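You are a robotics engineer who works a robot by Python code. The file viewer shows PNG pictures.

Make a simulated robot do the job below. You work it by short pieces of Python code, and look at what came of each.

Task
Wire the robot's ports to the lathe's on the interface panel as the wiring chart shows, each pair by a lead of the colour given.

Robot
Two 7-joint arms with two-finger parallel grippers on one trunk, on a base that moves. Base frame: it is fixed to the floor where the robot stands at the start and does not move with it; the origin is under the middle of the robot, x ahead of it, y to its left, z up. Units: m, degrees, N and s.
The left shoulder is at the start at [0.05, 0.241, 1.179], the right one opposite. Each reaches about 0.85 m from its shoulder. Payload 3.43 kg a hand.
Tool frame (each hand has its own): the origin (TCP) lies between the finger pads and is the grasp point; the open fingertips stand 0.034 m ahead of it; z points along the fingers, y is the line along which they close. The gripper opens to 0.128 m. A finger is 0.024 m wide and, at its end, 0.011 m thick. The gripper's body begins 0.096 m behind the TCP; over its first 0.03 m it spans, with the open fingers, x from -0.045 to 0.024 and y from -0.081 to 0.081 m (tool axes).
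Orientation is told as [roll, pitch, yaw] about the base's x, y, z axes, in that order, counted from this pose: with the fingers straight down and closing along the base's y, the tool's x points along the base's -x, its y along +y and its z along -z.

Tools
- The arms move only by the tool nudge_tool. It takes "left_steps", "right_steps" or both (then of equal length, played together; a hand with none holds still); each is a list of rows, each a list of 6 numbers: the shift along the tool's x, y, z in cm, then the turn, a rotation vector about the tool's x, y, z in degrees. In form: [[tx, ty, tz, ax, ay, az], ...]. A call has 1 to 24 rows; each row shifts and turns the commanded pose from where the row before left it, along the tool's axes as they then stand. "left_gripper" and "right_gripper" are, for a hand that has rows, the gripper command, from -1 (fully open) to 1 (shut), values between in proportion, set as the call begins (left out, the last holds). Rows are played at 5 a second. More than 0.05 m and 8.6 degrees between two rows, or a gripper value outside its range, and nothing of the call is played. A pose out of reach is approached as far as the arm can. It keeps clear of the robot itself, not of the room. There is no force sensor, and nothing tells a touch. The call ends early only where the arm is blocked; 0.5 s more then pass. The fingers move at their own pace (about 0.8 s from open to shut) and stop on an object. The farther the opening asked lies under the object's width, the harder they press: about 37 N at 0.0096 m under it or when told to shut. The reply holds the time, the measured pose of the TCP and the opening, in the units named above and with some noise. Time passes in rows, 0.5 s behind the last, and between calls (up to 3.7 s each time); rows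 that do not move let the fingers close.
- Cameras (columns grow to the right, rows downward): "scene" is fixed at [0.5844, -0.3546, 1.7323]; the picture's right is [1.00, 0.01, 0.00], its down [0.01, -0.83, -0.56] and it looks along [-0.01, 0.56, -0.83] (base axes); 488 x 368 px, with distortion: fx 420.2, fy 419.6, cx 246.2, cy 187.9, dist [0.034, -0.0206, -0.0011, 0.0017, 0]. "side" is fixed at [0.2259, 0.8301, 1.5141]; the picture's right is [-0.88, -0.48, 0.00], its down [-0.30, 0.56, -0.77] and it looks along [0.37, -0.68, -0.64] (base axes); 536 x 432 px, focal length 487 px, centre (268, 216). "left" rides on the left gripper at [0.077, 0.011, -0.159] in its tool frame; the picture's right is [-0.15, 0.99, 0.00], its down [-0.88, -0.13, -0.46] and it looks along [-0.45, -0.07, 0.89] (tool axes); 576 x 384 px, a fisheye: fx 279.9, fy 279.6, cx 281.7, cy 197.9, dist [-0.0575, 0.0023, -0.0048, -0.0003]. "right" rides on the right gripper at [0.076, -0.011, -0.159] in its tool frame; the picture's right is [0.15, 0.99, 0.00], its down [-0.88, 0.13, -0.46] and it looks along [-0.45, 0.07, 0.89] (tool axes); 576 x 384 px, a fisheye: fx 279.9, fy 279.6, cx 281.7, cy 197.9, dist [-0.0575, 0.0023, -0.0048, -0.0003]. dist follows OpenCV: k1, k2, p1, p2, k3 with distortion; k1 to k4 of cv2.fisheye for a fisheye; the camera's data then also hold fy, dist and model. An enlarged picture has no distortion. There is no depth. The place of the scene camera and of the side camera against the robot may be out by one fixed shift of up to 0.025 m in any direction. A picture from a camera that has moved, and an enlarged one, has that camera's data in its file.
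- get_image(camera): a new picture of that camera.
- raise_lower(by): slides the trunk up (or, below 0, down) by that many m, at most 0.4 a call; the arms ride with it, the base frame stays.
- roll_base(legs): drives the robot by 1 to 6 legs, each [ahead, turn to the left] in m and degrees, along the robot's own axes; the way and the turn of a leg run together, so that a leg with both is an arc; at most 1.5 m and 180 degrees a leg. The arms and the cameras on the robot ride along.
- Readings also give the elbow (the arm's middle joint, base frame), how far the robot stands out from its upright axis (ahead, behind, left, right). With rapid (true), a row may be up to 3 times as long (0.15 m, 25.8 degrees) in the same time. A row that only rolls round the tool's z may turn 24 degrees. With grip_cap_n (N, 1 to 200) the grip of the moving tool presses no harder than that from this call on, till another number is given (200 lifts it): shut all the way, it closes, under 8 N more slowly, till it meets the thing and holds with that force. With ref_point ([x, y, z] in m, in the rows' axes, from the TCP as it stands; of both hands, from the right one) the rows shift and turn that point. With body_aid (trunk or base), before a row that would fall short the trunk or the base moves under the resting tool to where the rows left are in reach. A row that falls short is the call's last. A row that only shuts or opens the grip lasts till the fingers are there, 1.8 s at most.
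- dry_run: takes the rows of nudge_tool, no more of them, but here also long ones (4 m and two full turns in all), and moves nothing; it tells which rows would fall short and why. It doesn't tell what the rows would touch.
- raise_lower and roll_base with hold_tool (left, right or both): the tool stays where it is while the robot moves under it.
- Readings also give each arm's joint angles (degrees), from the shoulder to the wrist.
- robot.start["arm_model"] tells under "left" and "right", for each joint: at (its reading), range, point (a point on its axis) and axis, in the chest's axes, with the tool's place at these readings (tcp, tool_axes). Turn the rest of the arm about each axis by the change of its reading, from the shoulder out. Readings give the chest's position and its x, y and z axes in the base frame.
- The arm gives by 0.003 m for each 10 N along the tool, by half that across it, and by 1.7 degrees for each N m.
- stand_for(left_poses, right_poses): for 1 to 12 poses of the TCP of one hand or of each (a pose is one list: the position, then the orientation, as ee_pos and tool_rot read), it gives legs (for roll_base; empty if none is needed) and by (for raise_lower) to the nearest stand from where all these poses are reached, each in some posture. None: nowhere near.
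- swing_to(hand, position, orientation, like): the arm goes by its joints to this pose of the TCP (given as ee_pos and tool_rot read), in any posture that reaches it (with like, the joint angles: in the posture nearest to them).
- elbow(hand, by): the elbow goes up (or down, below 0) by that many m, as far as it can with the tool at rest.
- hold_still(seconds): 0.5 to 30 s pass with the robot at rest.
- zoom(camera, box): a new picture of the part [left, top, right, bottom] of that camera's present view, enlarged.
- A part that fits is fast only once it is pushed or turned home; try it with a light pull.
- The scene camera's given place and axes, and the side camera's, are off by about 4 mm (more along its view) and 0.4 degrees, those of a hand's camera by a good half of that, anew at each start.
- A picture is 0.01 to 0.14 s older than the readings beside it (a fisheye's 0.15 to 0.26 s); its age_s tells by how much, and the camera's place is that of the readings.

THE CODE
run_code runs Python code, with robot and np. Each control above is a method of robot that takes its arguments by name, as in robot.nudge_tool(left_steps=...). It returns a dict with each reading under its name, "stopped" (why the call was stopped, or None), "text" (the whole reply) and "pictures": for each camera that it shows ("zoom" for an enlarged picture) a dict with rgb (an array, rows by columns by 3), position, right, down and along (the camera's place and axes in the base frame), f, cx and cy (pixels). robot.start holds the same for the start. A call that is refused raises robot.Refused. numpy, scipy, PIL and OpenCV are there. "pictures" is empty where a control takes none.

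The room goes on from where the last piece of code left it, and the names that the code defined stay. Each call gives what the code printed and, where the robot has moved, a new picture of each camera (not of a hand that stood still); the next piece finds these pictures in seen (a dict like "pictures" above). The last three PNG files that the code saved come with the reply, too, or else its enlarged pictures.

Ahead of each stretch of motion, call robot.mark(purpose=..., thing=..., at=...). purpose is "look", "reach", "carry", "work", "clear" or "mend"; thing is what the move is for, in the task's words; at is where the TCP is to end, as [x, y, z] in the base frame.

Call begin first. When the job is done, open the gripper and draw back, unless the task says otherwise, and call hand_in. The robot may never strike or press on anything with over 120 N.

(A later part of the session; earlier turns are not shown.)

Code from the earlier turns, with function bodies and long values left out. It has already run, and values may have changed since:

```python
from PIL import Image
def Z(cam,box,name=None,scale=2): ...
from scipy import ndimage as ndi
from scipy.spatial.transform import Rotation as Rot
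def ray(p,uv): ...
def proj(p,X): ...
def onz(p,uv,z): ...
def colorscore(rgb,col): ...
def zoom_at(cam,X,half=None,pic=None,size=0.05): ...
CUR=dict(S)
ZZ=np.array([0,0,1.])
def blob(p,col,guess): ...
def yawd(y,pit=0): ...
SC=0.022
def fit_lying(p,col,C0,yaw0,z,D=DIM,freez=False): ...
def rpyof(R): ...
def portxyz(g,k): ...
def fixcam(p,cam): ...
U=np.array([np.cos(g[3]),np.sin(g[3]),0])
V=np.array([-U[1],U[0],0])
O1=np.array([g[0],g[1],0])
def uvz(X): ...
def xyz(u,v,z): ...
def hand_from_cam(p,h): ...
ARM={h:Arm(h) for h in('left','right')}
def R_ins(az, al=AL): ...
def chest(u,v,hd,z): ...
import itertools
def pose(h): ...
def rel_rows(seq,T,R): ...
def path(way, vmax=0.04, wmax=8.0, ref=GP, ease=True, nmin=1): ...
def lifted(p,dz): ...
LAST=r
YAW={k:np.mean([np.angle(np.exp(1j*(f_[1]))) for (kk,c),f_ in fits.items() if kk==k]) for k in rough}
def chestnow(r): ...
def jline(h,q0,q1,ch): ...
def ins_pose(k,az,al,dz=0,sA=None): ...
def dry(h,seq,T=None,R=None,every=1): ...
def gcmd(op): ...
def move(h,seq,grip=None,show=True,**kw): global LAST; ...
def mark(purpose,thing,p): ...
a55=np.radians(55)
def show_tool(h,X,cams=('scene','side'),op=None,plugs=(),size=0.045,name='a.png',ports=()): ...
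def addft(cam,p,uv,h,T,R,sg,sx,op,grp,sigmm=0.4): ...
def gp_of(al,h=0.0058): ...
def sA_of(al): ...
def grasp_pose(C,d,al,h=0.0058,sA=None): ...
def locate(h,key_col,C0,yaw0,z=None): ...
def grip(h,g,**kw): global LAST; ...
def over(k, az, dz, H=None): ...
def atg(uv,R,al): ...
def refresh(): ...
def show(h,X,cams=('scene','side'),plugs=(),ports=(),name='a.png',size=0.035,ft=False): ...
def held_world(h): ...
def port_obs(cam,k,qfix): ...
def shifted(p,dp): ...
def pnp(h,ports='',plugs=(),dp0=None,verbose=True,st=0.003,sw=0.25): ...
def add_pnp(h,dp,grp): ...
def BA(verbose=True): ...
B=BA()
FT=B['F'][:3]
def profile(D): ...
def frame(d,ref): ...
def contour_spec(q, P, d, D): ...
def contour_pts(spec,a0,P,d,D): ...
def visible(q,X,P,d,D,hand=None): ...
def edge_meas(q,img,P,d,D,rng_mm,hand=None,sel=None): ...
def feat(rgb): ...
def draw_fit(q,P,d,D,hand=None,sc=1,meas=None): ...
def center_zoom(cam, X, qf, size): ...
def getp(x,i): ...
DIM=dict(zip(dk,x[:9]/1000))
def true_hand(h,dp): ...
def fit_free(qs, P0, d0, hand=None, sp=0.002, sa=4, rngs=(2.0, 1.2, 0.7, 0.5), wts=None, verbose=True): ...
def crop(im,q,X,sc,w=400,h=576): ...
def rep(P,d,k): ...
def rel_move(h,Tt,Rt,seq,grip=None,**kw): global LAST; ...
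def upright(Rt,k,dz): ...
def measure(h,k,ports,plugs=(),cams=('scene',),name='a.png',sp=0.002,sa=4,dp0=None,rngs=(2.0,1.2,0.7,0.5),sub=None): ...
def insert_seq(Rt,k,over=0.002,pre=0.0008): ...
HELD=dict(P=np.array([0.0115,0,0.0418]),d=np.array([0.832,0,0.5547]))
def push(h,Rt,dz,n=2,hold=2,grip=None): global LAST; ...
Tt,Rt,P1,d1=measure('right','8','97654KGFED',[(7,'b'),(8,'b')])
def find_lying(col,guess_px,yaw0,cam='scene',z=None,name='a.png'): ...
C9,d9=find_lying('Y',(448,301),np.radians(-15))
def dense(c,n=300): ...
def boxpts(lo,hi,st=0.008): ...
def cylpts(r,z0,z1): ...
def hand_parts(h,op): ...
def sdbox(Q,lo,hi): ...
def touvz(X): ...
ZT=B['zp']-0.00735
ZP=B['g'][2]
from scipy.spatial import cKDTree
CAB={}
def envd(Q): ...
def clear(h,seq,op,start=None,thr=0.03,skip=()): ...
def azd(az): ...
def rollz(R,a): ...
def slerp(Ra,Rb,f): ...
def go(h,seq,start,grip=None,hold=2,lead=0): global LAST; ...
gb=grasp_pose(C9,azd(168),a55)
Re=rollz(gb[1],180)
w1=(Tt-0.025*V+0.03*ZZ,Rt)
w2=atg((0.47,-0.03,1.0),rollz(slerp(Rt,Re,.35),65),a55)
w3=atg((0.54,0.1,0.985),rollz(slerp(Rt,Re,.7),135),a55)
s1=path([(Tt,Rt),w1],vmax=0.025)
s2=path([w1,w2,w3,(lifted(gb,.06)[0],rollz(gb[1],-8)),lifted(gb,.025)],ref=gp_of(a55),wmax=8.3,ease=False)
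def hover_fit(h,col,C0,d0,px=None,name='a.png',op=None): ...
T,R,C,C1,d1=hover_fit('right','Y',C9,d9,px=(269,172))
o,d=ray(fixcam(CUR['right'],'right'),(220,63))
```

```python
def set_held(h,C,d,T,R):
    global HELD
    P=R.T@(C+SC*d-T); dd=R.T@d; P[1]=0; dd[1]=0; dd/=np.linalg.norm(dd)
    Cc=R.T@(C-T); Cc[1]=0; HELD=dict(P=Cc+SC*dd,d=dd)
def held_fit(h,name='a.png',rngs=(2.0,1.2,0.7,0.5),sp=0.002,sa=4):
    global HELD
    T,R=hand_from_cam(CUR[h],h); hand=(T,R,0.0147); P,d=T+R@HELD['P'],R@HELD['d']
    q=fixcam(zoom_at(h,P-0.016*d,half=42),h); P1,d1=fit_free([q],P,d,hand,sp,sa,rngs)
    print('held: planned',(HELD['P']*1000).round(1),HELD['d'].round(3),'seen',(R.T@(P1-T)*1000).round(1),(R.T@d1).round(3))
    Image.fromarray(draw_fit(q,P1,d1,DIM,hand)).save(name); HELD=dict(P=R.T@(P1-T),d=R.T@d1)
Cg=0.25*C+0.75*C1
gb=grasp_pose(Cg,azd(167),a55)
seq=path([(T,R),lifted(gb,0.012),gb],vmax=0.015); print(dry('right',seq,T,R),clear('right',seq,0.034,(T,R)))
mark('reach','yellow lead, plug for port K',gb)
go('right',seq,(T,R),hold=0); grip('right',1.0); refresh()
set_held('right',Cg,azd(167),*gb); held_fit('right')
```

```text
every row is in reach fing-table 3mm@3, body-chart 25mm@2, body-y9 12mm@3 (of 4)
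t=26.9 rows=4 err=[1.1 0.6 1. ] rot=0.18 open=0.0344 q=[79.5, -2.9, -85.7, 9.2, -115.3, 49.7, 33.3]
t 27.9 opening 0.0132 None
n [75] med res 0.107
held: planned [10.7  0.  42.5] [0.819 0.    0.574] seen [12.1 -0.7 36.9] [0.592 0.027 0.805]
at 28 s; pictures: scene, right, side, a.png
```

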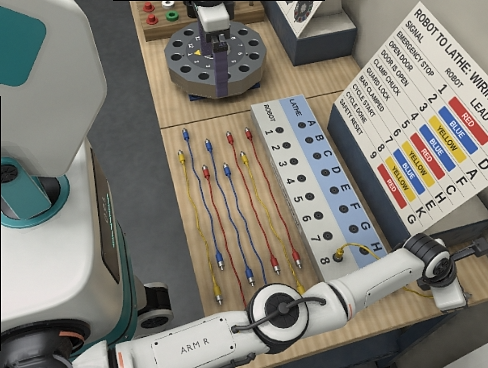

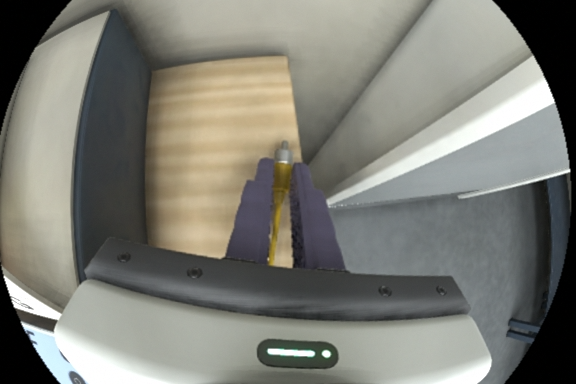

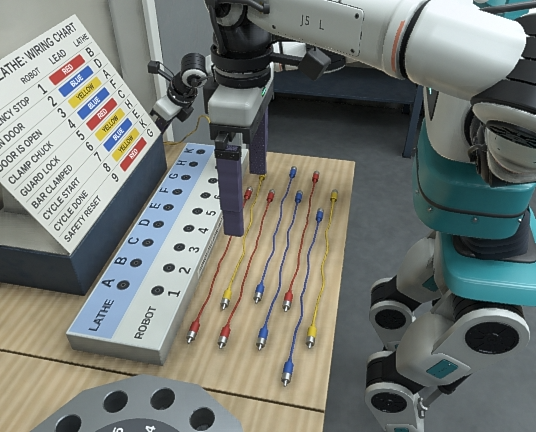

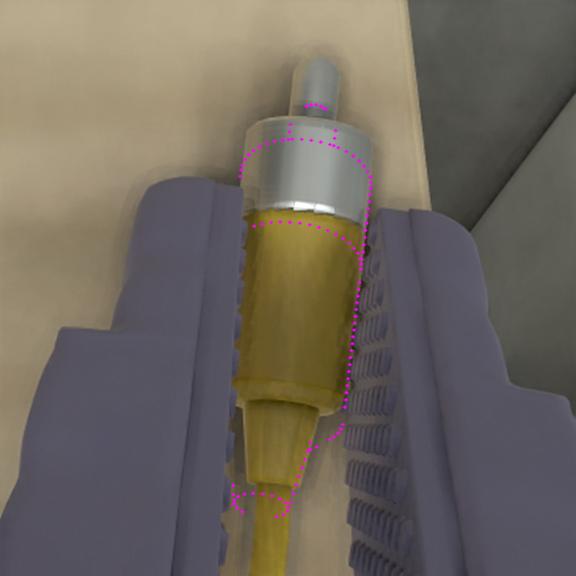

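```python
def axial_search(q,col,P,d,rng=0.012):
    cs=colorscore(q['rgb'],col); best=None
    for s in np.arange(-rng,rng,0.0004):
        Pq=P+s*d; a,b=frame(d,q['position']-Pq); sc=0
        def val(sv,r,ts): 
            uv=proj(q,np.array([Pq-sv*d+r*(np.cos(t)*a+np.sin(t)*b) for t in ts])); return ndi.map_coordinates(cs,[uv[:,1],uv[:,0]],order=1,mode='nearest').mean()
        ts=np.linspace(-.6,.6,7)
        for o in(0.0004,0.001,0.002,0.004): sc+=val(DIM['ls']+o,DIM['r'],ts)-val(DIM['ls']-o,DIM['r'],ts)
        if best is None or sc>best[0]: best=(sc,s)
    return best[1]
def held_fit(h,col,name='a.png',rngs=(1.5,1.0,0.7,0.5),sp=0.002,sa=3):
    global HELD
    T,R=hand_from_cam(CUR[h],h); hand=(T,R,0.0147); P,d=T+R@HELD['P'],R@HELD['d']
    q=fixcam(zoom_at(h,P-0.016*d,half=42),h); s=axial_search(q,col,P,d); P1,d1=fit_free([q],P+s*d,d,hand,sp,sa,rngs)
    H=dict(P=R.T@(P1-T),d=R.T@d1); A=np.array([FT[0]-FT[1],0,FT[2]]); upv=np.array([H['d'][2],0,-H['d'][0]])
    print('held: planned',(HELD['P']*1000).round(1),HELD['d'].round(3),'seen',(H['P']*1000).round(1),H['d'].round(3),'h',round((H['P']-A)@upv*1000,1),'sA',round((H['P']-A)@H['d']*1000,1),'alpha',np.degrees(np.arctan2(H['d'][0],H['d'][2])).round(1))
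    Image.fromarray(draw_fit(q,P1,d1,DIM,hand)).save(name); HELD=H
set_held('right',Cg,azd(167),*gb); held_fit('right','Y')
```

```text
n [117] med res 0.06
held: planned [10.7  0.  42.5] [0.819 0.    0.574] seen [14.4 -0.5 44.8] [ 0.811 -0.014  0.585] h 6.4 sA 28.4 alpha 54.2
at 28 s; pictures: a.png
```

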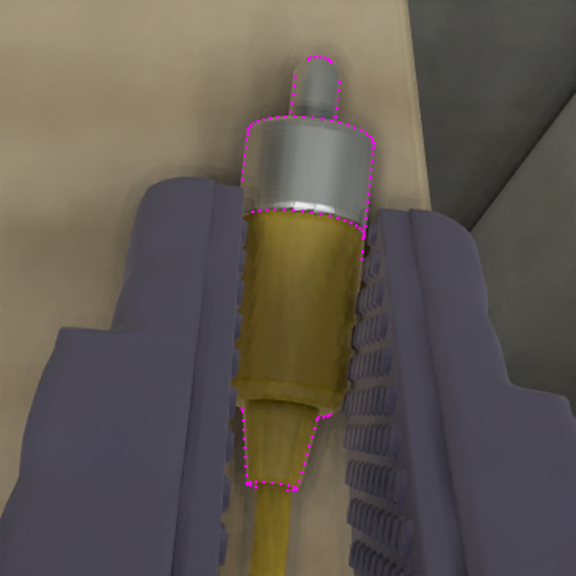

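```python
def over(k,az,dz,H=None):
    H=H or HELD; al=np.arctan2(H['d'][0],H['d'][2]); R=R_ins(az,al)
    d=R@H['d']; R=Rot.from_rotvec(np.cross(d,-ZZ)).as_matrix()@R
    return portxyz(B['g'],k)+dz*ZZ-R@H['P'],R
def atp(uv,az,beta): # held plug's middle at uv
    R=R_ins(az,np.radians(beta)); return xyz(*uv)-R@(HELD['P']-SC*HELD['d']),R
def mid(): return HELD['P']-SC*HELD['d']
def tipclear(seq):
    Q=touvz(np.array([s[0]+s[1]@(HELD['P']+DIM['pin']*HELD['d']) for s in seq])); e=envd(Q)
    return {k:(np.round(v*1000).astype(int).tolist() if k=='panel' else int(v.min()*1000)) for k,v in e.items() if v.min()<0.03}
T,R=hand_from_cam(CUR['right'],'right')
tgt=over('K',82,0.0155)
way=[(T,R),atp((0.535,0.205,0.875),162,-28),atp((0.52,0.14,0.93),125,8),atp((0.46,0.072,0.945),88,48),tgt]
seq=path(way,ref=mid()); print(len(seq),dry('right',seq+[over('K',82,-0.005)],T,R),clear('right',seq,0.0147,(T,R),skip=('y9',)),tipclear(seq))
```

```text
17 right hand would fall short: row 2, 3, 4, 5, 6, 7, 8, 9, 10, 11, 12, 13, 14, 15, 16, 17, 18 (row 2: the arm is stretched; short by 0.023 m and 8.0 degrees; another posture of the arm reaches the last pose; with body_aid the robot looks for a place from which the rows are in reach) fing-table 8mm@0, fing-panel 25mm@16, body-chart 23mm@1 (of 17) {'table': 22, 'panel': [143, 128, 117, 107, 98, 90, 81, 70, 59, 47, 39, 33, 30, 30, 30, 16, 6], 'y9': 6}
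at 28 s; pictures: scene, side
```

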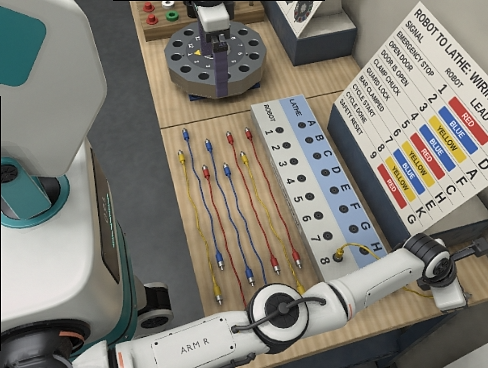

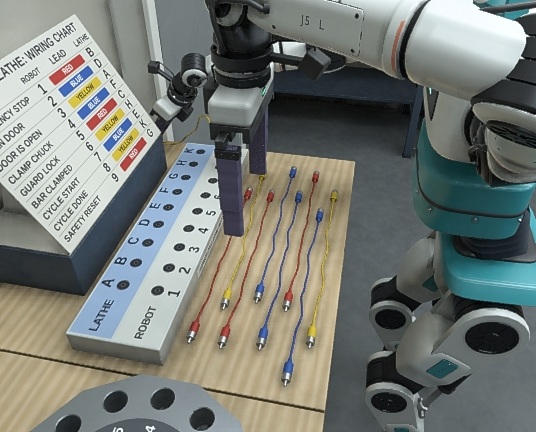

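```python
def atm(uv,R): return xyz(*uv)-R@mid(),R
for az in(82,72):
    tgt=over('K',az,0.0155)
    way=[(T,R),atm((0.535,0.2,0.87),slerp(R,tgt[1],.1)),atm((0.505,0.125,0.93),slerp(R,tgt[1],.5)),atm((0.456,0.07,0.945),slerp(R,tgt[1],.92)),tgt]
    seq=path(way,ref=mid()); print(az,len(seq),dry('right',seq+[over('K',az,-0.005)],T,R),clear('right',seq,0.0147,(T,R),skip=('y9',)),tipclear(seq))
    ch=chestnow(LAST); sh=ch[0]+ch[1]@[0.05,-0.2411,0]; print([round(float(np.linalg.norm(s[0]-0.236*s[1][:,2]-sh)),3) for s in seq])
```

```text
82 16 every row is in reach fing-table 6mm@0, fing-panel 25mm@15, body-chart 26mm@0 (of 16) {'table': 16, 'panel': [144, 129, 114, 99, 85, 72, 60, 48, 38, 31, 30, 30, 30, 30, 15, 6], 'y9': 0}
[0.607, 0.603, 0.603, 0.603, 0.604, 0.605, 0.605, 0.604, 0.603, 0.599, 0.594, 0.589, 0.582, 0.575, 0.571, 0.57]
72 17 every row is in reach fing-table 6mm@0, fing-panel 25mm@16, body-chart 26mm@0 (of 17) {'table': 15, 'panel': [144, 130, 116, 103, 90, 77, 66, 54, 44, 35, 31, 30, 30, 30, 30, 15, 6], 'y9': 0}
[0.606, 0.601, 0.599, 0.597, 0.596, 0.594, 0.592, 0.589, 0.586, 0.581, 0.574, 0.566, 0.558, 0.549, 0.539, 0.534, 0.533]
at 28 s; pictures: scene, side
```

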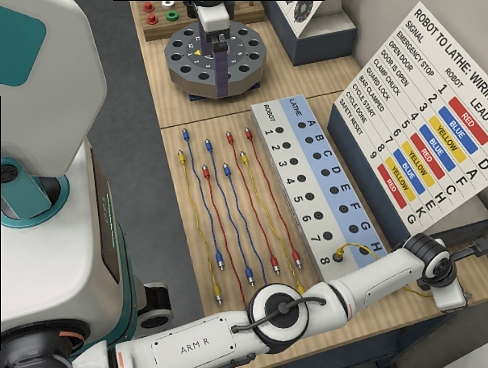

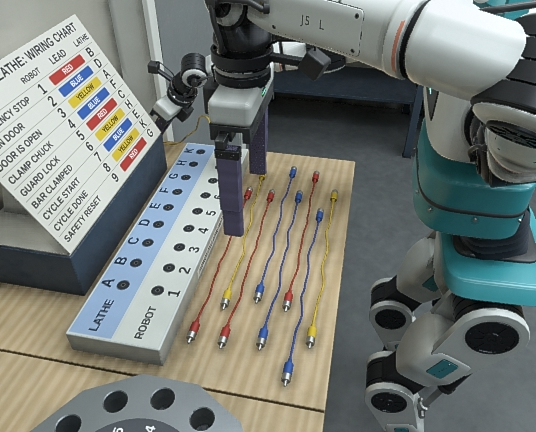

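```python
az=80; tgt=over('K',az,0.0155)
way=[(T,R),atm((0.537,0.196,0.87),slerp(R,tgt[1],.1)),atm((0.51,0.118,0.93),slerp(R,tgt[1],.52)),atm((0.458,0.068,0.942),slerp(R,tgt[1],.93)),tgt]
seq=path(way,ref=mid()); print(dry('right',seq,T,R))
mark('carry','yellow lead, plug for port K',over('K',az,0))
go('right',seq,(T,R))
Tt,Rt,P1,d1=measure('right','K','K97654GFED',[],cams=('scene','side'))
```

```text
every row is in reach
t=31.8 rows=18 err=[1.7 0.1 0.1] rot=0.16 open=0.0132 q=[63.6, 30.5, -52.0, 53.1, -71.0, 74.0, 108.1]
right dt uvz [ 1.68  0.9  -1.68] dw uvz [ 0.13 -0.01  0.05] sd [0.27 0.6  0.3 ] [('K', 0.04), ('9', 0.05), ('6', 0.06), ('5', 0.04), ('4', 0.02)]
rigid tip-port uvz mm [3.34 1.03 4.59] tilt(u,v) deg [-0.1  0. ] sleeve gap 14.01
n [118, 62, 142] med res 0.105
fit   tip-port uvz mm [2.57 1.23 4.28] tilt(u,v) deg [1.4 0.1] sleeve gap 13.69 in hand [14.  -0.5 45.8] [ 0.825 -0.021  0.564]
at 32 s; pictures: scene, right, side, a.png
```

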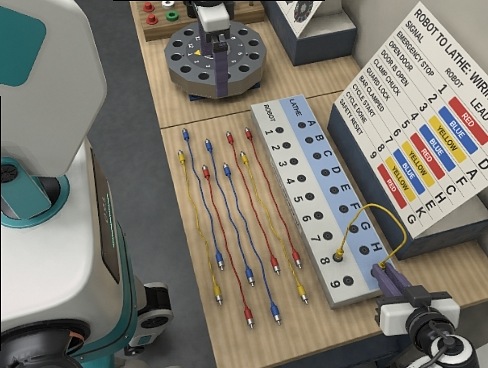

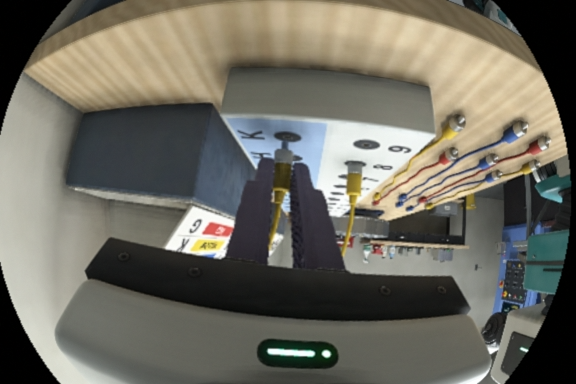

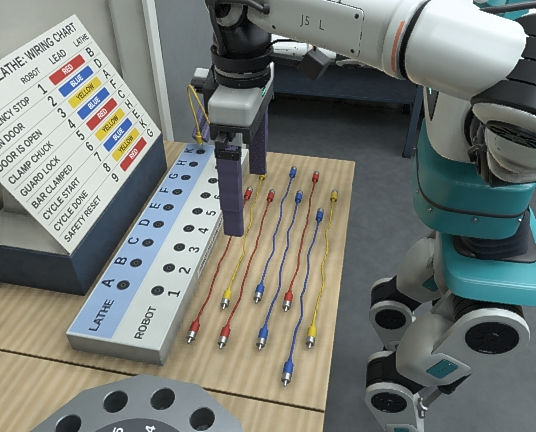

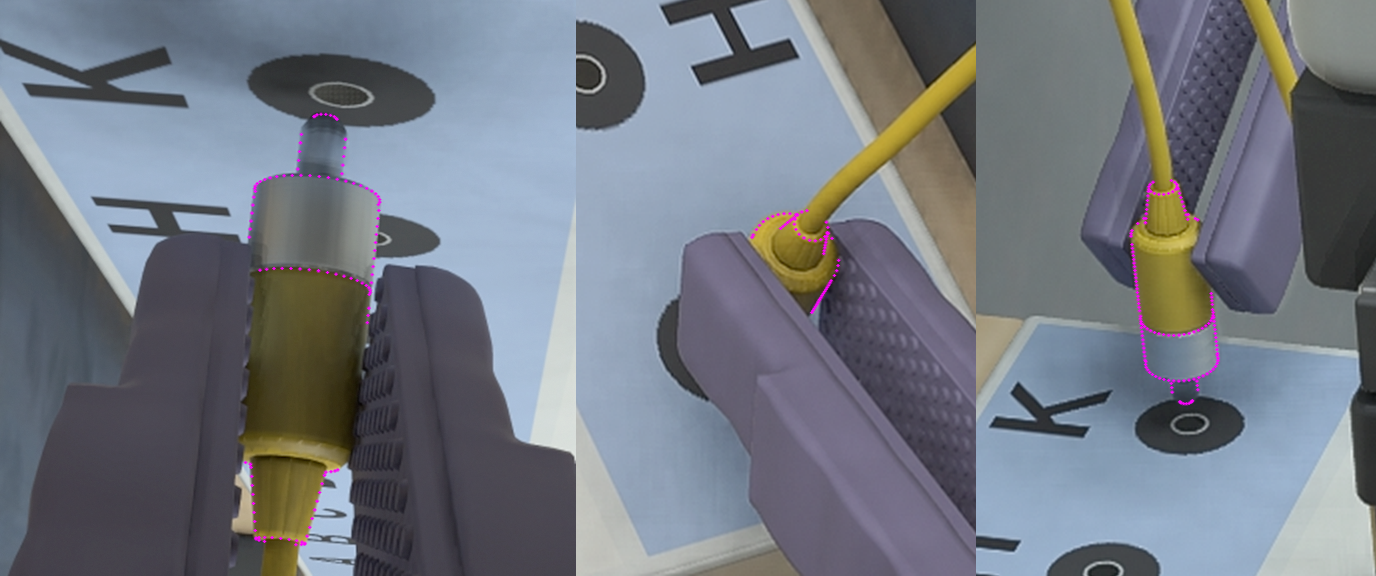

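```python
def enter(h,k,Tt,Rt,P1,d1,thing):
    global HELD
    HELD=dict(P=Rt.T@(P1-Tt),d=Rt.T@d1)
    s=[upright(Rt,k,dz) for dz in(DIM['pin']+0.0022,DIM['pin']+0.0005,DIM['pin']-0.002,0.0035)]
    mark('work',thing,upright(Rt,k,0.0005)); rel_move(h,Tt,Rt,s+[s[-1]])
enter('right','K',Tt,Rt,P1,d1,'yellow lead, plug into port K')
Tt,Rt,P1,d1=measure('right','K','97654GFED',[],cams=('scene','side'),name='b.png')
gap=P1[2]-ZP
if gap<0.0075:
    push('right',Rt,0.009,n=3); Tt,Rt,P1,d1=measure('right','K','97654GFED',[],cams=('scene','side'))
```

```text
t 32.9 open 0.0132 stopped None q [62.2, 30.2, -51.2, 52.3, -70.0, 73.3, 106.4]
right dt uvz [-0.01  1.73 -0.45] dw uvz [ 0.01 -0.   -0.  ] sd [1.09 1.91 0.83] [('9', 0.02), ('6', 0.06), ('5', 0.06), ('4', 0.03)]
rigid tip-port uvz mm [-0.91 -0.19 -1.99] tilt(u,v) deg [-0.1  0.2] sleeve gap 7.42
n [116, 61, 147] med res 0.109
fit   tip-port uvz mm [-0.72 -0.36 -1.86] tilt(u,v) deg [-1.3 -0.2] sleeve gap 7.55 in hand [14.1 -0.4 45.4] [ 0.815 -0.01   0.579]
at 33 s; pictures: scene, right, side, b.png
```

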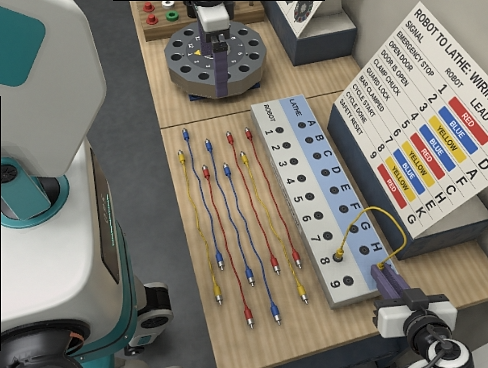

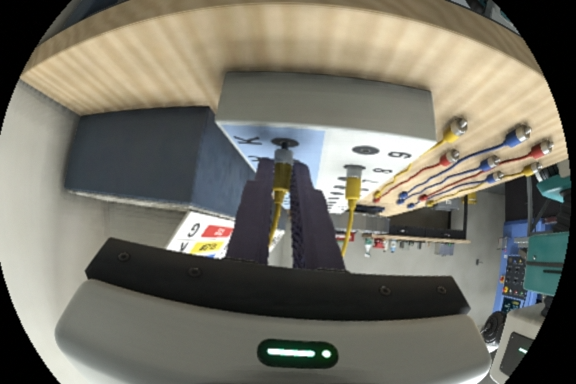

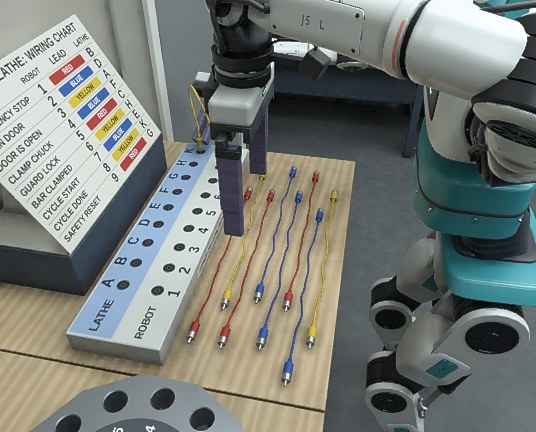

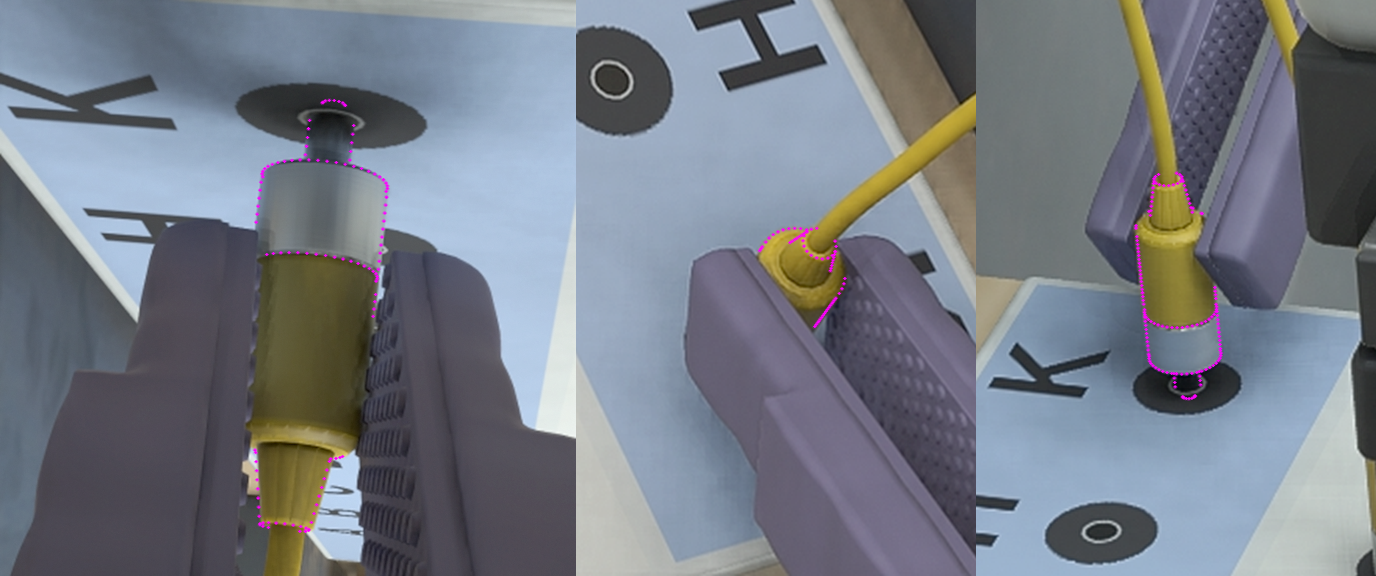

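```python
push('right',Rt,0.0095,n=3); Tt,Rt,P1,d1=measure('right','K','97654GFED',[],cams=('scene','side'))
```

```text
t 34.0 open 0.0132 stopped None
right dt uvz [ 0.8   0.03 -0.91] dw uvz [ 0.01  0.14 -0.01] sd [1.14 2.01 0.78] [('9', 0.05), ('6', 0.13), ('5', 0.06), ('4', 0.04)]
rigid tip-port uvz mm [-1.92  0.46 -8.05] tilt(u,v) deg [-0.8  0.4] sleeve gap 1.37
n [103, 61, 135] med res 0.1
fit   tip-port uvz mm [-0.82 -0.16 -7.76] tilt(u,v) deg [-0.3 -0.7] sleeve gap 1.66 in hand [14.4 -0.2 44.8] [ 0.832 -0.003  0.555]
at 34 s; pictures: scene, right, side, a.png
```

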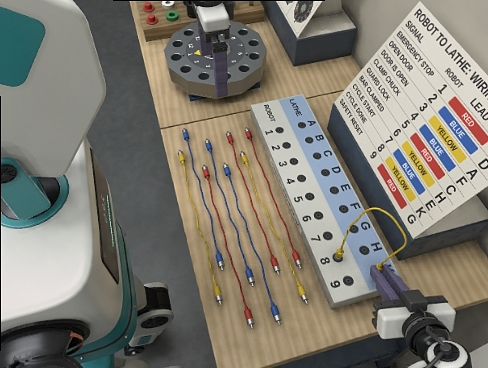

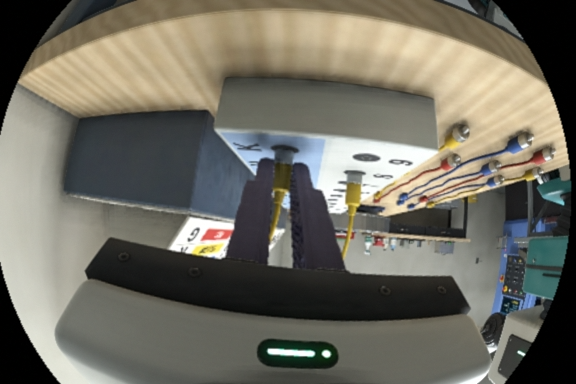

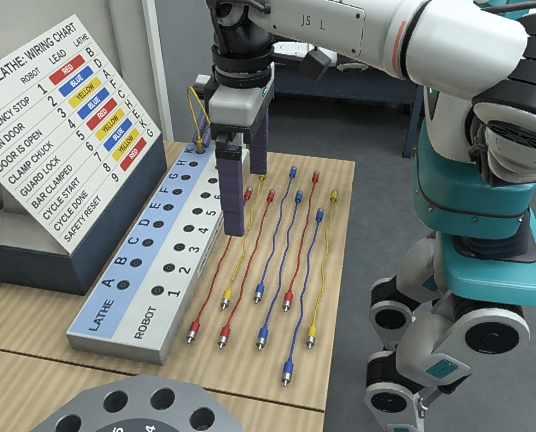

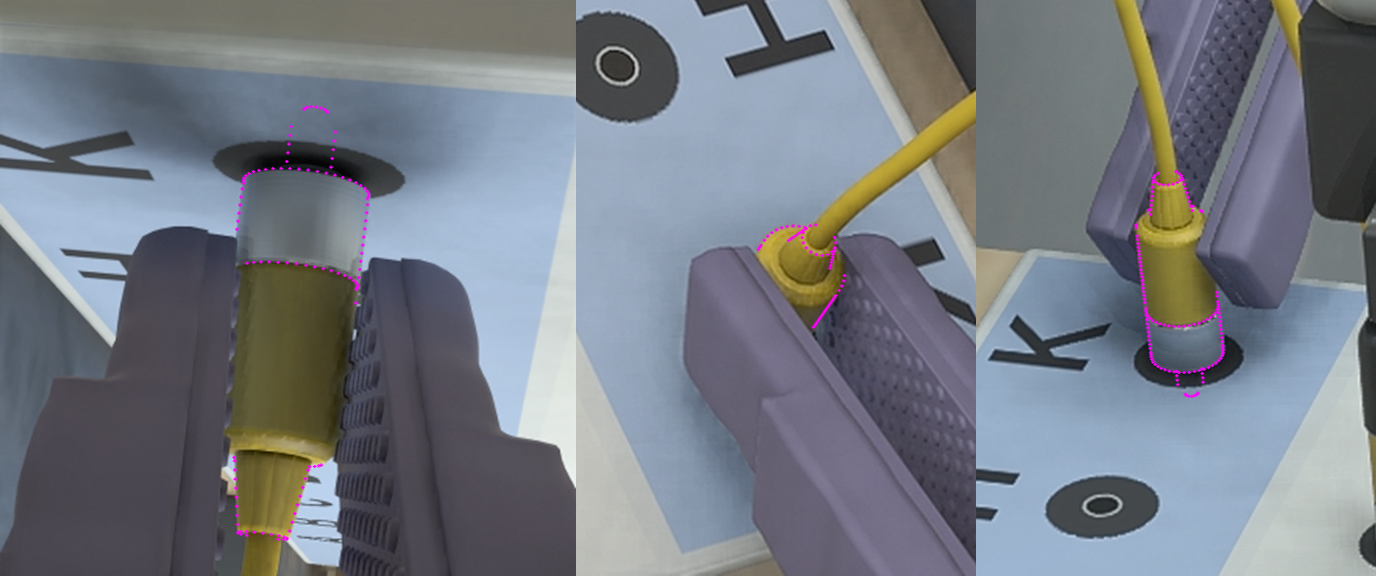

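```python
push('right',Rt,0.0025,n=1,hold=3); Tt,Rt,P1,d1=measure('right','K','97654GFED',[],cams=('scene','side')); print(LAST['right_tool_rot'],LAST['right_ee_pos'])
```

```text
t 34.9 open 0.0132 stopped None
right dt uvz [ 0.1   0.97 -0.74] dw uvz [0.01 0.02 0.  ] sd [1.14 2.01 0.75] [('9', 0.02), ('6', 0.07), ('5', 0.06), ('4', 0.02)]
rigid tip-port uvz mm [-1.62  0.49 -9.27] tilt(u,v) deg [-0.9  0.5] sleeve gap 0.14
n [99, 62, 133] med res 0.11
fit   tip-port uvz mm [-0.5  -0.07 -8.93] tilt(u,v) deg [-0.2 -0.5] sleeve gap 0.48 in hand [14.3 -0.3 44.8] [ 0.834 -0.006  0.551]
[1.4, -56.7, 95.8] [0.8689, -0.007, 0.9221]
at 35 s; pictures: scene, side, a.png
```

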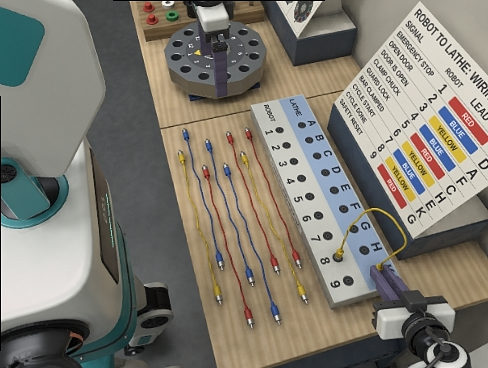

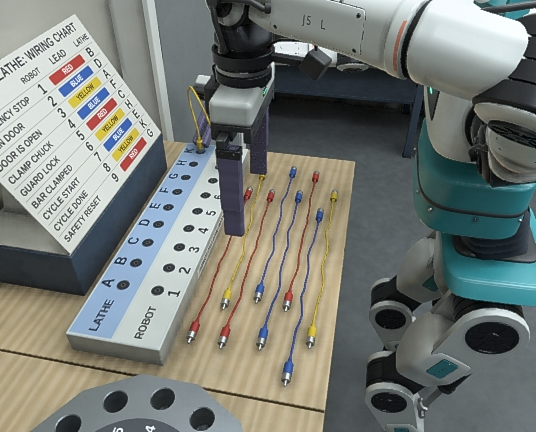

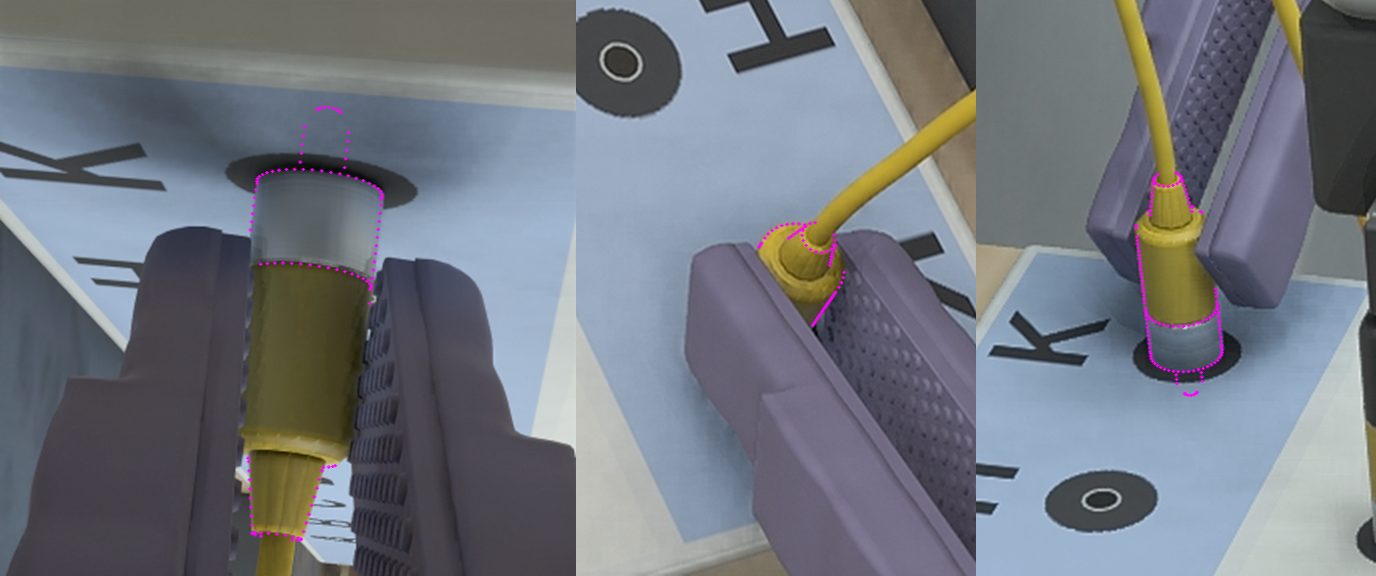

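```python
push('right',Rt,-0.0102,n=2,hold=1); Tt,Rt,P1,d1=measure('right','K','97654GFED',[],cams=('scene','side'))
if P1[2]-ZP<0.0009:
    l=azd(80); w1=(Tt+0.03*l+0.02*ZZ,Rt); w2=(Tt+0.16*l-0.03*V+0.08*ZZ,Rt)
    seq=path([(Tt,Rt),w1,w2]); print(dry('right',seq,Tt,Rt))
    mark('clear','yellow lead, plug in port K',w2)
    go('right',seq,(Tt,Rt),grip=gcmd(0.04),lead=1,hold=0)
    p=Z('scene',[290,170,450,320],'b.png',2); p=Z('side',[150,60,290,200],'c.png',2)
```

```text
t 35.6 open 0.0132 stopped None
right dt uvz [ 1.15  1.08 -0.85] dw uvz [0.04 0.42 0.01] sd [1.18 2.07 0.79] [('9', 0.04), ('6', 0.14), ('5', 0.1), ('4', 0.02)]
rigid tip-port uvz mm [-0.87  0.52 -9.09] tilt(u,v) deg [-0.3  0.2] sleeve gap 0.33
n [101, 63, 135] med res 0.099
fit   tip-port uvz mm [-0.32  0.05 -8.95] tilt(u,v) deg [ 0.8 -0.7] sleeve gap 0.46 in hand [14.1 -0.2 45.4] [ 0.838 -0.009  0.546]
every row is in reach
t=37.9 rows=7 err=[-0.5 -2.   4.4] rot=0.51 open=0.0394 q=[63.6, 50.2, -45.9, 58.8, -61.7, 88.8, 104.5]
at 38 s; pictures: scene, right, side, a.png, b.png, c.png
```

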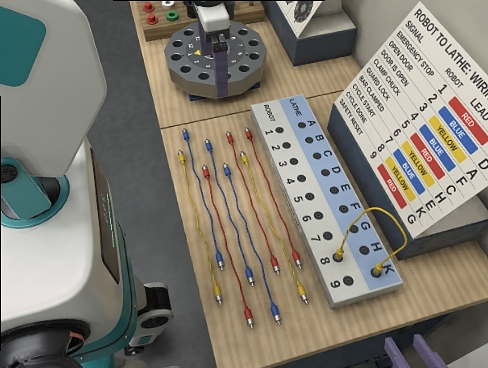

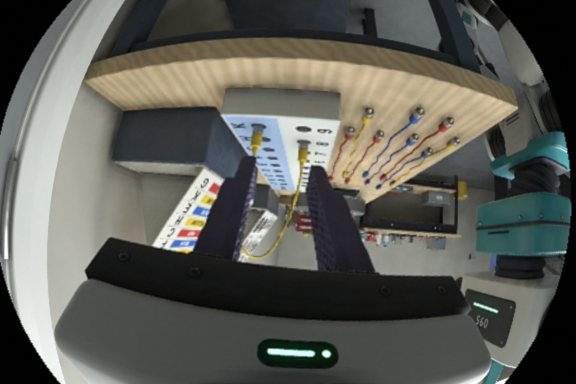

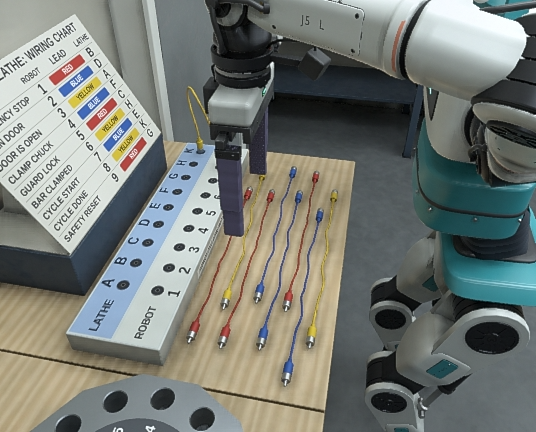

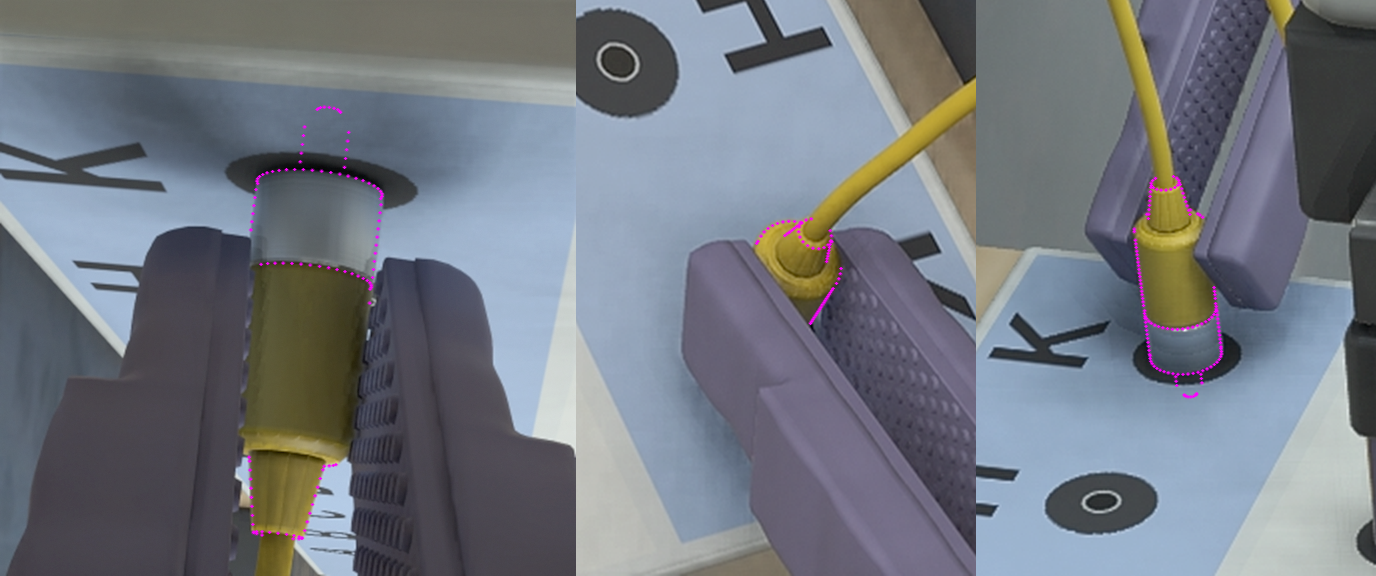

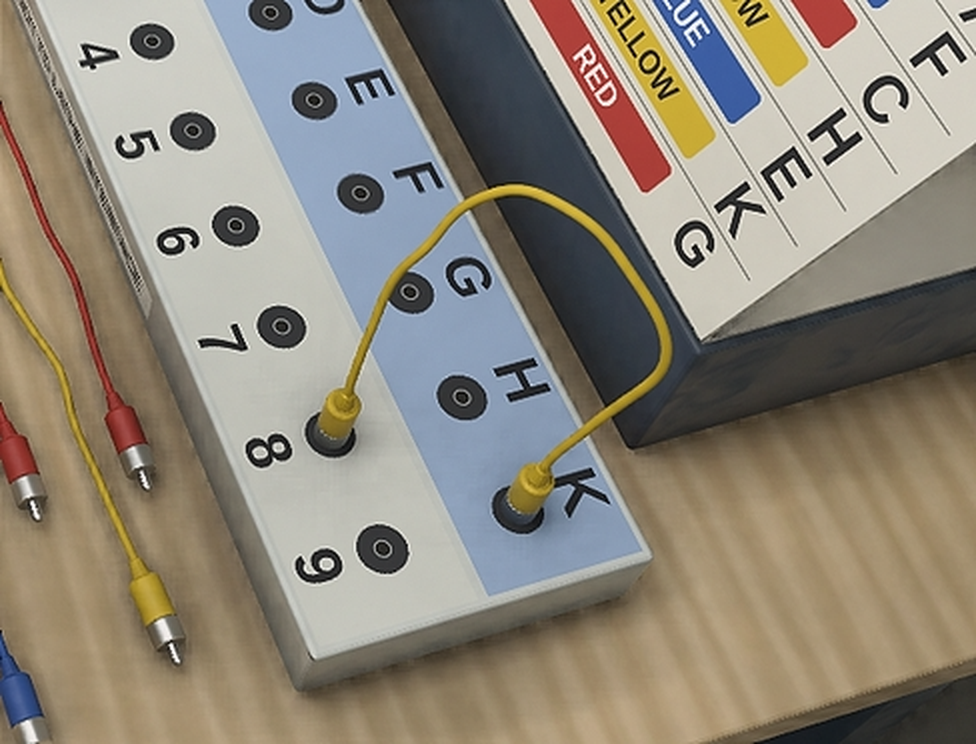

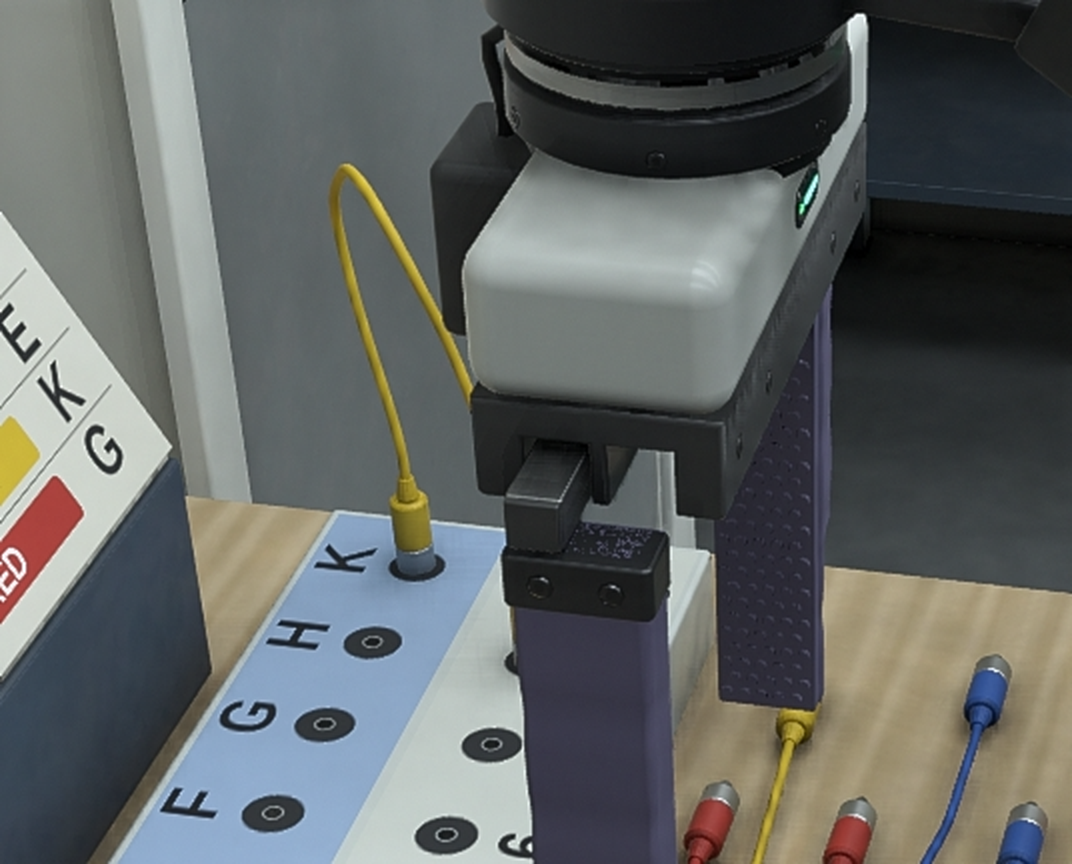

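```python
def lead_d(k): return yawd(YAW[k])
def gp2(k,al=a55): return grasp_pose(B['P'][k],lead_d(k),al)
def ip2(k,az,al=a55,dz=0.0):
    R=R_ins(az,al); return portxyz(B['g'],k)+(sA_of(al)+dz)*ZZ-R@gp_of(al),R
def seeded(h,p,ch,q0):
    q,e=ARM[h].ik(ch[1].T@(p[0]-ch[0]),ch[1].T@p[1],np.radians(q0),70,center=0.4); return q,e
qLa=[89,30,-110,81,63,-97,-39];qLi=[70,30,-70,60,60,-60,-20];qRb=[90,10,-115,70,85,-100,-20];qRi=[75,35,-90,100,30,-55,65]
def mg(h,p,ch,q0):
    q,e=seeded(h,p,ch,q0); return round(ARM[h].margin(q)) if e<1e-3 else -1
for u0,v0,hd in [(0.335,-0.57,0),(0.335,-0.57,12),(0.28,-0.56,0),(0.22,-0.57,0),(0.22,-0.54,0),(0.15,-0.56,0),(0.28,-0.55,10)]:
    ch=chest(u0,v0,hd,1.18); print(u0,v0,hd)
    print('  L grasp',[mg('left',gp2((i,'a')),ch,qLa) for i in range(1,9)],' L ins',[mg('left',ip2(k,-75),ch,qLi) for k in 'ABCDEFGH'])
    print('  R grasp',[mg('right',gp2((i,'b')),ch,qRb) for i in range(1,9)],' R ins',[mg('right',ip2(k,15),ch,qRi) for k in '12345679'])
```

```text
0.335 -0.57 0
  L grasp [10, 11, 19, 15, 19, 17, 19, 19]  L ins [-1, 28, 35, 41, 46, 49, 44, 38]
  R grasp [12, 1, 19, 10, 18, 7, 15, 2]  R ins [-1, -1, 6, 17, 28, 37, 33, 24]
0.335 -0.57 12
  L grasp [19, 17, 21, 20, 20, 21, 19, 21]  L ins [-1, -1, -1, 19, 30, 27, 22, 16]
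  R grasp [20, 13, 22, 17, 20, 15, 18, 13]  R ins [-1, 9, 21, 29, 29, 29, 22, 13]
0.28 -0.56 0
  L grasp [11, 12, 22, 18, 20, 18, 19, 19]  L ins [29, 36, 42, 47, 51, 46, 40, 33]
  R grasp [20, 10, 22, 17, 20, 14, 18, 12]  R ins [-1, 6, 17, 27, 36, 31, 25, 20]
0.22 -0.57 0
  L grasp [19, 17, 21, 20, 19, 19, 18, 19]  L ins [35, 41, 46, 49, 44, 38, 31, 23]
  R grasp [23, 19, 21, 20, 20, 17, 19, 16]  R ins [7, 18, 28, 37, 32, 27, 24, 23]
0.22 -0.54 0
  L grasp [14, 11, 22, 21, 20, 20, 19, 19]  L ins [38, 44, 49, 53, 49, 43, 36, 28]
  R grasp [23, 18, 22, 21, 20, 18, 20, 17]  R ins [7, 18, 28, 33, 27, 21, 18, 17]
0.15 -0.56 0
  L grasp [23, 21, 18, 21, 16, 19, 15, 18]  L ins [43, 48, 50, 44, 38, 31, 22, 11]
  R grasp [17, 22, 18, 21, 18, 20, 19, 18]  R ins [20, 31, 36, 29, 24, 21, 20, 25]
0.28 -0.55 10
  L grasp [18, 18, 22, 21, 20, 20, 19, 20]  L ins [-1, 31, 39, 40, 36, 31, 25, 18]
  R grasp [23, 18, 22, 20, 20, 18, 19, 16]  R ins [7, 18, 27, 27, 28, 21, 15, 10]
at 38 s; pictures: none, as the robot has not moved
```

```python
ch=chestnow(LAST)
def jseq(h,q0,q1,ch,n=16):
    out=[]
    for s in np.linspace(0,1,n+1)[1:]:
        T,R=ARM[h].fk(q0+(q1-q0)*s); out.append((ch[0]+ch[1]@T,ch[1]@R))
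    return out
CAB={'8K':np.array([(0.393,0,0.885),(0.393,0,0.925),(0.39,0.01,0.99),(0.40,0.03,1.05),(0.425,0.05,1.068),(0.46,0.07,1.04),(0.462,0.075,0.99),(0.449,0.064,0.925),(0.449,0.064,0.885)])}
qn=np.radians(LAST['right_joint angles'])
for uvz_,az,be in(((0.6,-0.22,1.05),60,0),((0.62,-0.2,1.05),45,15),((0.62,-0.15,1.05),30,30)):
    Rr=R_ins(az,np.radians(be)); ready=(xyz(*uvz_),Rr)
    q,e=seeded('right',ready,ch,[85,45,-95,110,80,-75,10]); print(uvz_,az,be,np.degrees(q).round(),e.round(4))
    sq=jseq('right',qn,q,ch); T0=np.array(LAST['right_ee_pos']); dl=(ready[0]-T0)/np.linalg.norm(ready[0]-T0)
    print(clear('right',sq,0.04,thr=0.12),'dev',max(np.linalg.norm(np.cross(s[0]-T0,dl)) for s in sq).round(3)); print([uvz(s[0]).round(2).tolist() for s in sq[1::2]])
```

```text
(0.6, -0.22, 1.05) 60 0 [116.  65. -97. 125. 109. -97.   0.] 0.0
fing-8K 107mm@1 (of 16) dev 0.366
[[0.57, 0.05, 1.14], [0.55, 0.07, 1.27], [0.56, 0.09, 1.34], [0.57, 0.11, 1.35], [0.57, 0.1, 1.29], [0.57, 0.05, 1.19], [0.57, -0.07, 1.09], [0.6, -0.22, 1.05]]
(0.62, -0.2, 1.05) 45 15 [101.  78. -81. 128. 103. -90.   6.] 0.0
fing-8K 119mm@1 (of 16) dev 0.354
[[0.59, 0.05, 1.14], [0.58, 0.07, 1.26], [0.61, 0.08, 1.34], [0.64, 0.09, 1.35], [0.65, 0.09, 1.3], [0.64, 0.04, 1.21], [0.62, -0.05, 1.11], [0.62, -0.2, 1.05]]
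(0.62, -0.15, 1.05) 30 30 [ 90.  83. -73. 130.  92. -75.  18.] 0.0
 (of 16) dev 0.334
[[0.6, 0.04, 1.12], [0.59, 0.05, 1.23], [0.6, 0.06, 1.31], [0.63, 0.07, 1.33], [0.65, 0.07, 1.3], [0.65, 0.04, 1.23], [0.64, -0.03, 1.13], [0.62, -0.15, 1.05]]
at 38 s; pictures: none, as the robot has not moved
```

```python
res=[]
for u_,v_,z_,az,be in itertools.product((0.6,0.68),(-0.05,0.0),(1.1,1.16,1.22),(10,30),(45,60)):
    ready=(xyz(u_,v_,z_),R_ins(az,np.radians(be)))
    for sw in([85,45,-95,110,60,-45,40],[70,70,-60,110,60,-45,40]):
        q,e=seeded('right',ready,ch,sw)
        if e>1e-3 or q[5]>np.radians(-20): continue
        sq=jseq('right',qn,q,ch); dl=ready[0]-T0
        dev=max(np.linalg.norm(s[0]-T0-np.clip((s[0]-T0)@dl/(dl@dl),0,1)*dl) for s in sq)
        res.append((round(dev,3),(u_,v_,z_,az,be),np.degrees(q).round().tolist()))
res.sort()
for r_ in res[:14]: print(r_)
```

```text
(np.float64(0.196), (0.68, 0.0, 1.22, 10, 60), [89.0, 73.0, -57.0, 110.0, 73.0, -66.0, 29.0])
(np.float64(0.198), (0.68, 0.0, 1.22, 10, 60), [99.0, 74.0, -69.0, 110.0, 75.0, -63.0, 30.0])
(np.float64(0.199), (0.6, 0.0, 1.22, 10, 60), [96.0, 63.0, -64.0, 115.0, 65.0, -71.0, 43.0])
(np.float64(0.199), (0.6, 0.0, 1.22, 10, 60), [102.0, 65.0, -73.0, 115.0, 67.0, -68.0, 44.0])
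(np.float64(0.2), (0.68, 0.0, 1.16, 10, 60), [78.0, 77.0, -57.0, 115.0, 68.0, -58.0, 32.0])
(np.float64(0.201), (0.68, 0.0, 1.1, 10, 60), [68.0, 79.0, -58.0, 118.0, 60.0, -49.0, 37.0])
(np.float64(0.204), (0.6, 0.0, 1.1, 10, 60), [73.0, 68.0, -62.0, 123.0, 48.0, -61.0, 50.0])
(np.float64(0.204), (0.6, 0.0, 1.1, 10, 60), [83.0, 70.0, -74.0, 123.0, 49.0, -57.0, 54.0])
(np.float64(0.204), (0.6, 0.0, 1.16, 10, 60), [84.0, 66.0, -62.0, 120.0, 57.0, -66.0, 46.0])
(np.float64(0.204), (0.6, 0.0, 1.16, 10, 60), [93.0, 68.0, -73.0, 120.0, 59.0, -63.0, 49.0])
(np.float64(0.205), (0.68, 0.0, 1.16, 10, 60), [91.0, 78.0, -71.0, 115.0, 69.0, -55.0, 33.0])
(np.float64(0.206), (0.68, 0.0, 1.1, 10, 60), [82.0, 81.0, -73.0, 118.0, 60.0, -47.0, 39.0])
(np.float64(0.209), (0.6, 0.0, 1.22, 30, 60), [97.0, 69.0, -68.0, 106.0, 91.0, -58.0, 11.0])
(np.float64(0.209), (0.68, 0.0, 1.22, 30, 60), [83.0, 73.0, -51.0, 98.0, 98.0, -63.0, -5.0])
at 38 s; pictures: none, as the robot has not moved
```

```python
def swing(h,p,q):
    global LAST
    LAST=robot.swing_to(hand=h,position=[float(v) for v in p[0]],orientation=[float(v) for v in rpyof(p[1])],like=[float(v) for v in np.degrees(q)])
    print(LAST['clock'],LAST['stopped'],LAST[h+'_joint angles'],uvz(LAST[h+'_ee_pos']),LAST[h+'_tool_rot'])
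ready=(xyz(0.63,-0.03,1.11),R_ins(15,np.radians(60)))
q,e=seeded('right',ready,ch,[85,65,-85,120,50,-50,50]); print(np.degrees(q).round(),e); print(clear('right',jseq('right',qn,q,ch),0.04,thr=0.12))
mark('reach','yellow lead, plug for port 6',ready)
try: swing('right',ready,q)
except robot.Refused as ex: print('refused',ex)
```

```text
[ 82.  80. -70. 126.  61. -50.  41.] 4.6042718387113834e-07
fing-8K 118mm@2 (of 16)
41.7 None [77.5, 80.2, -66.5, 125.7, 59.9, -49.6, 40.8] [ 0.6309 -0.0294  1.1101] [0.3, -60.1, 31.6]
at 42 s; pictures: scene, right, side
```

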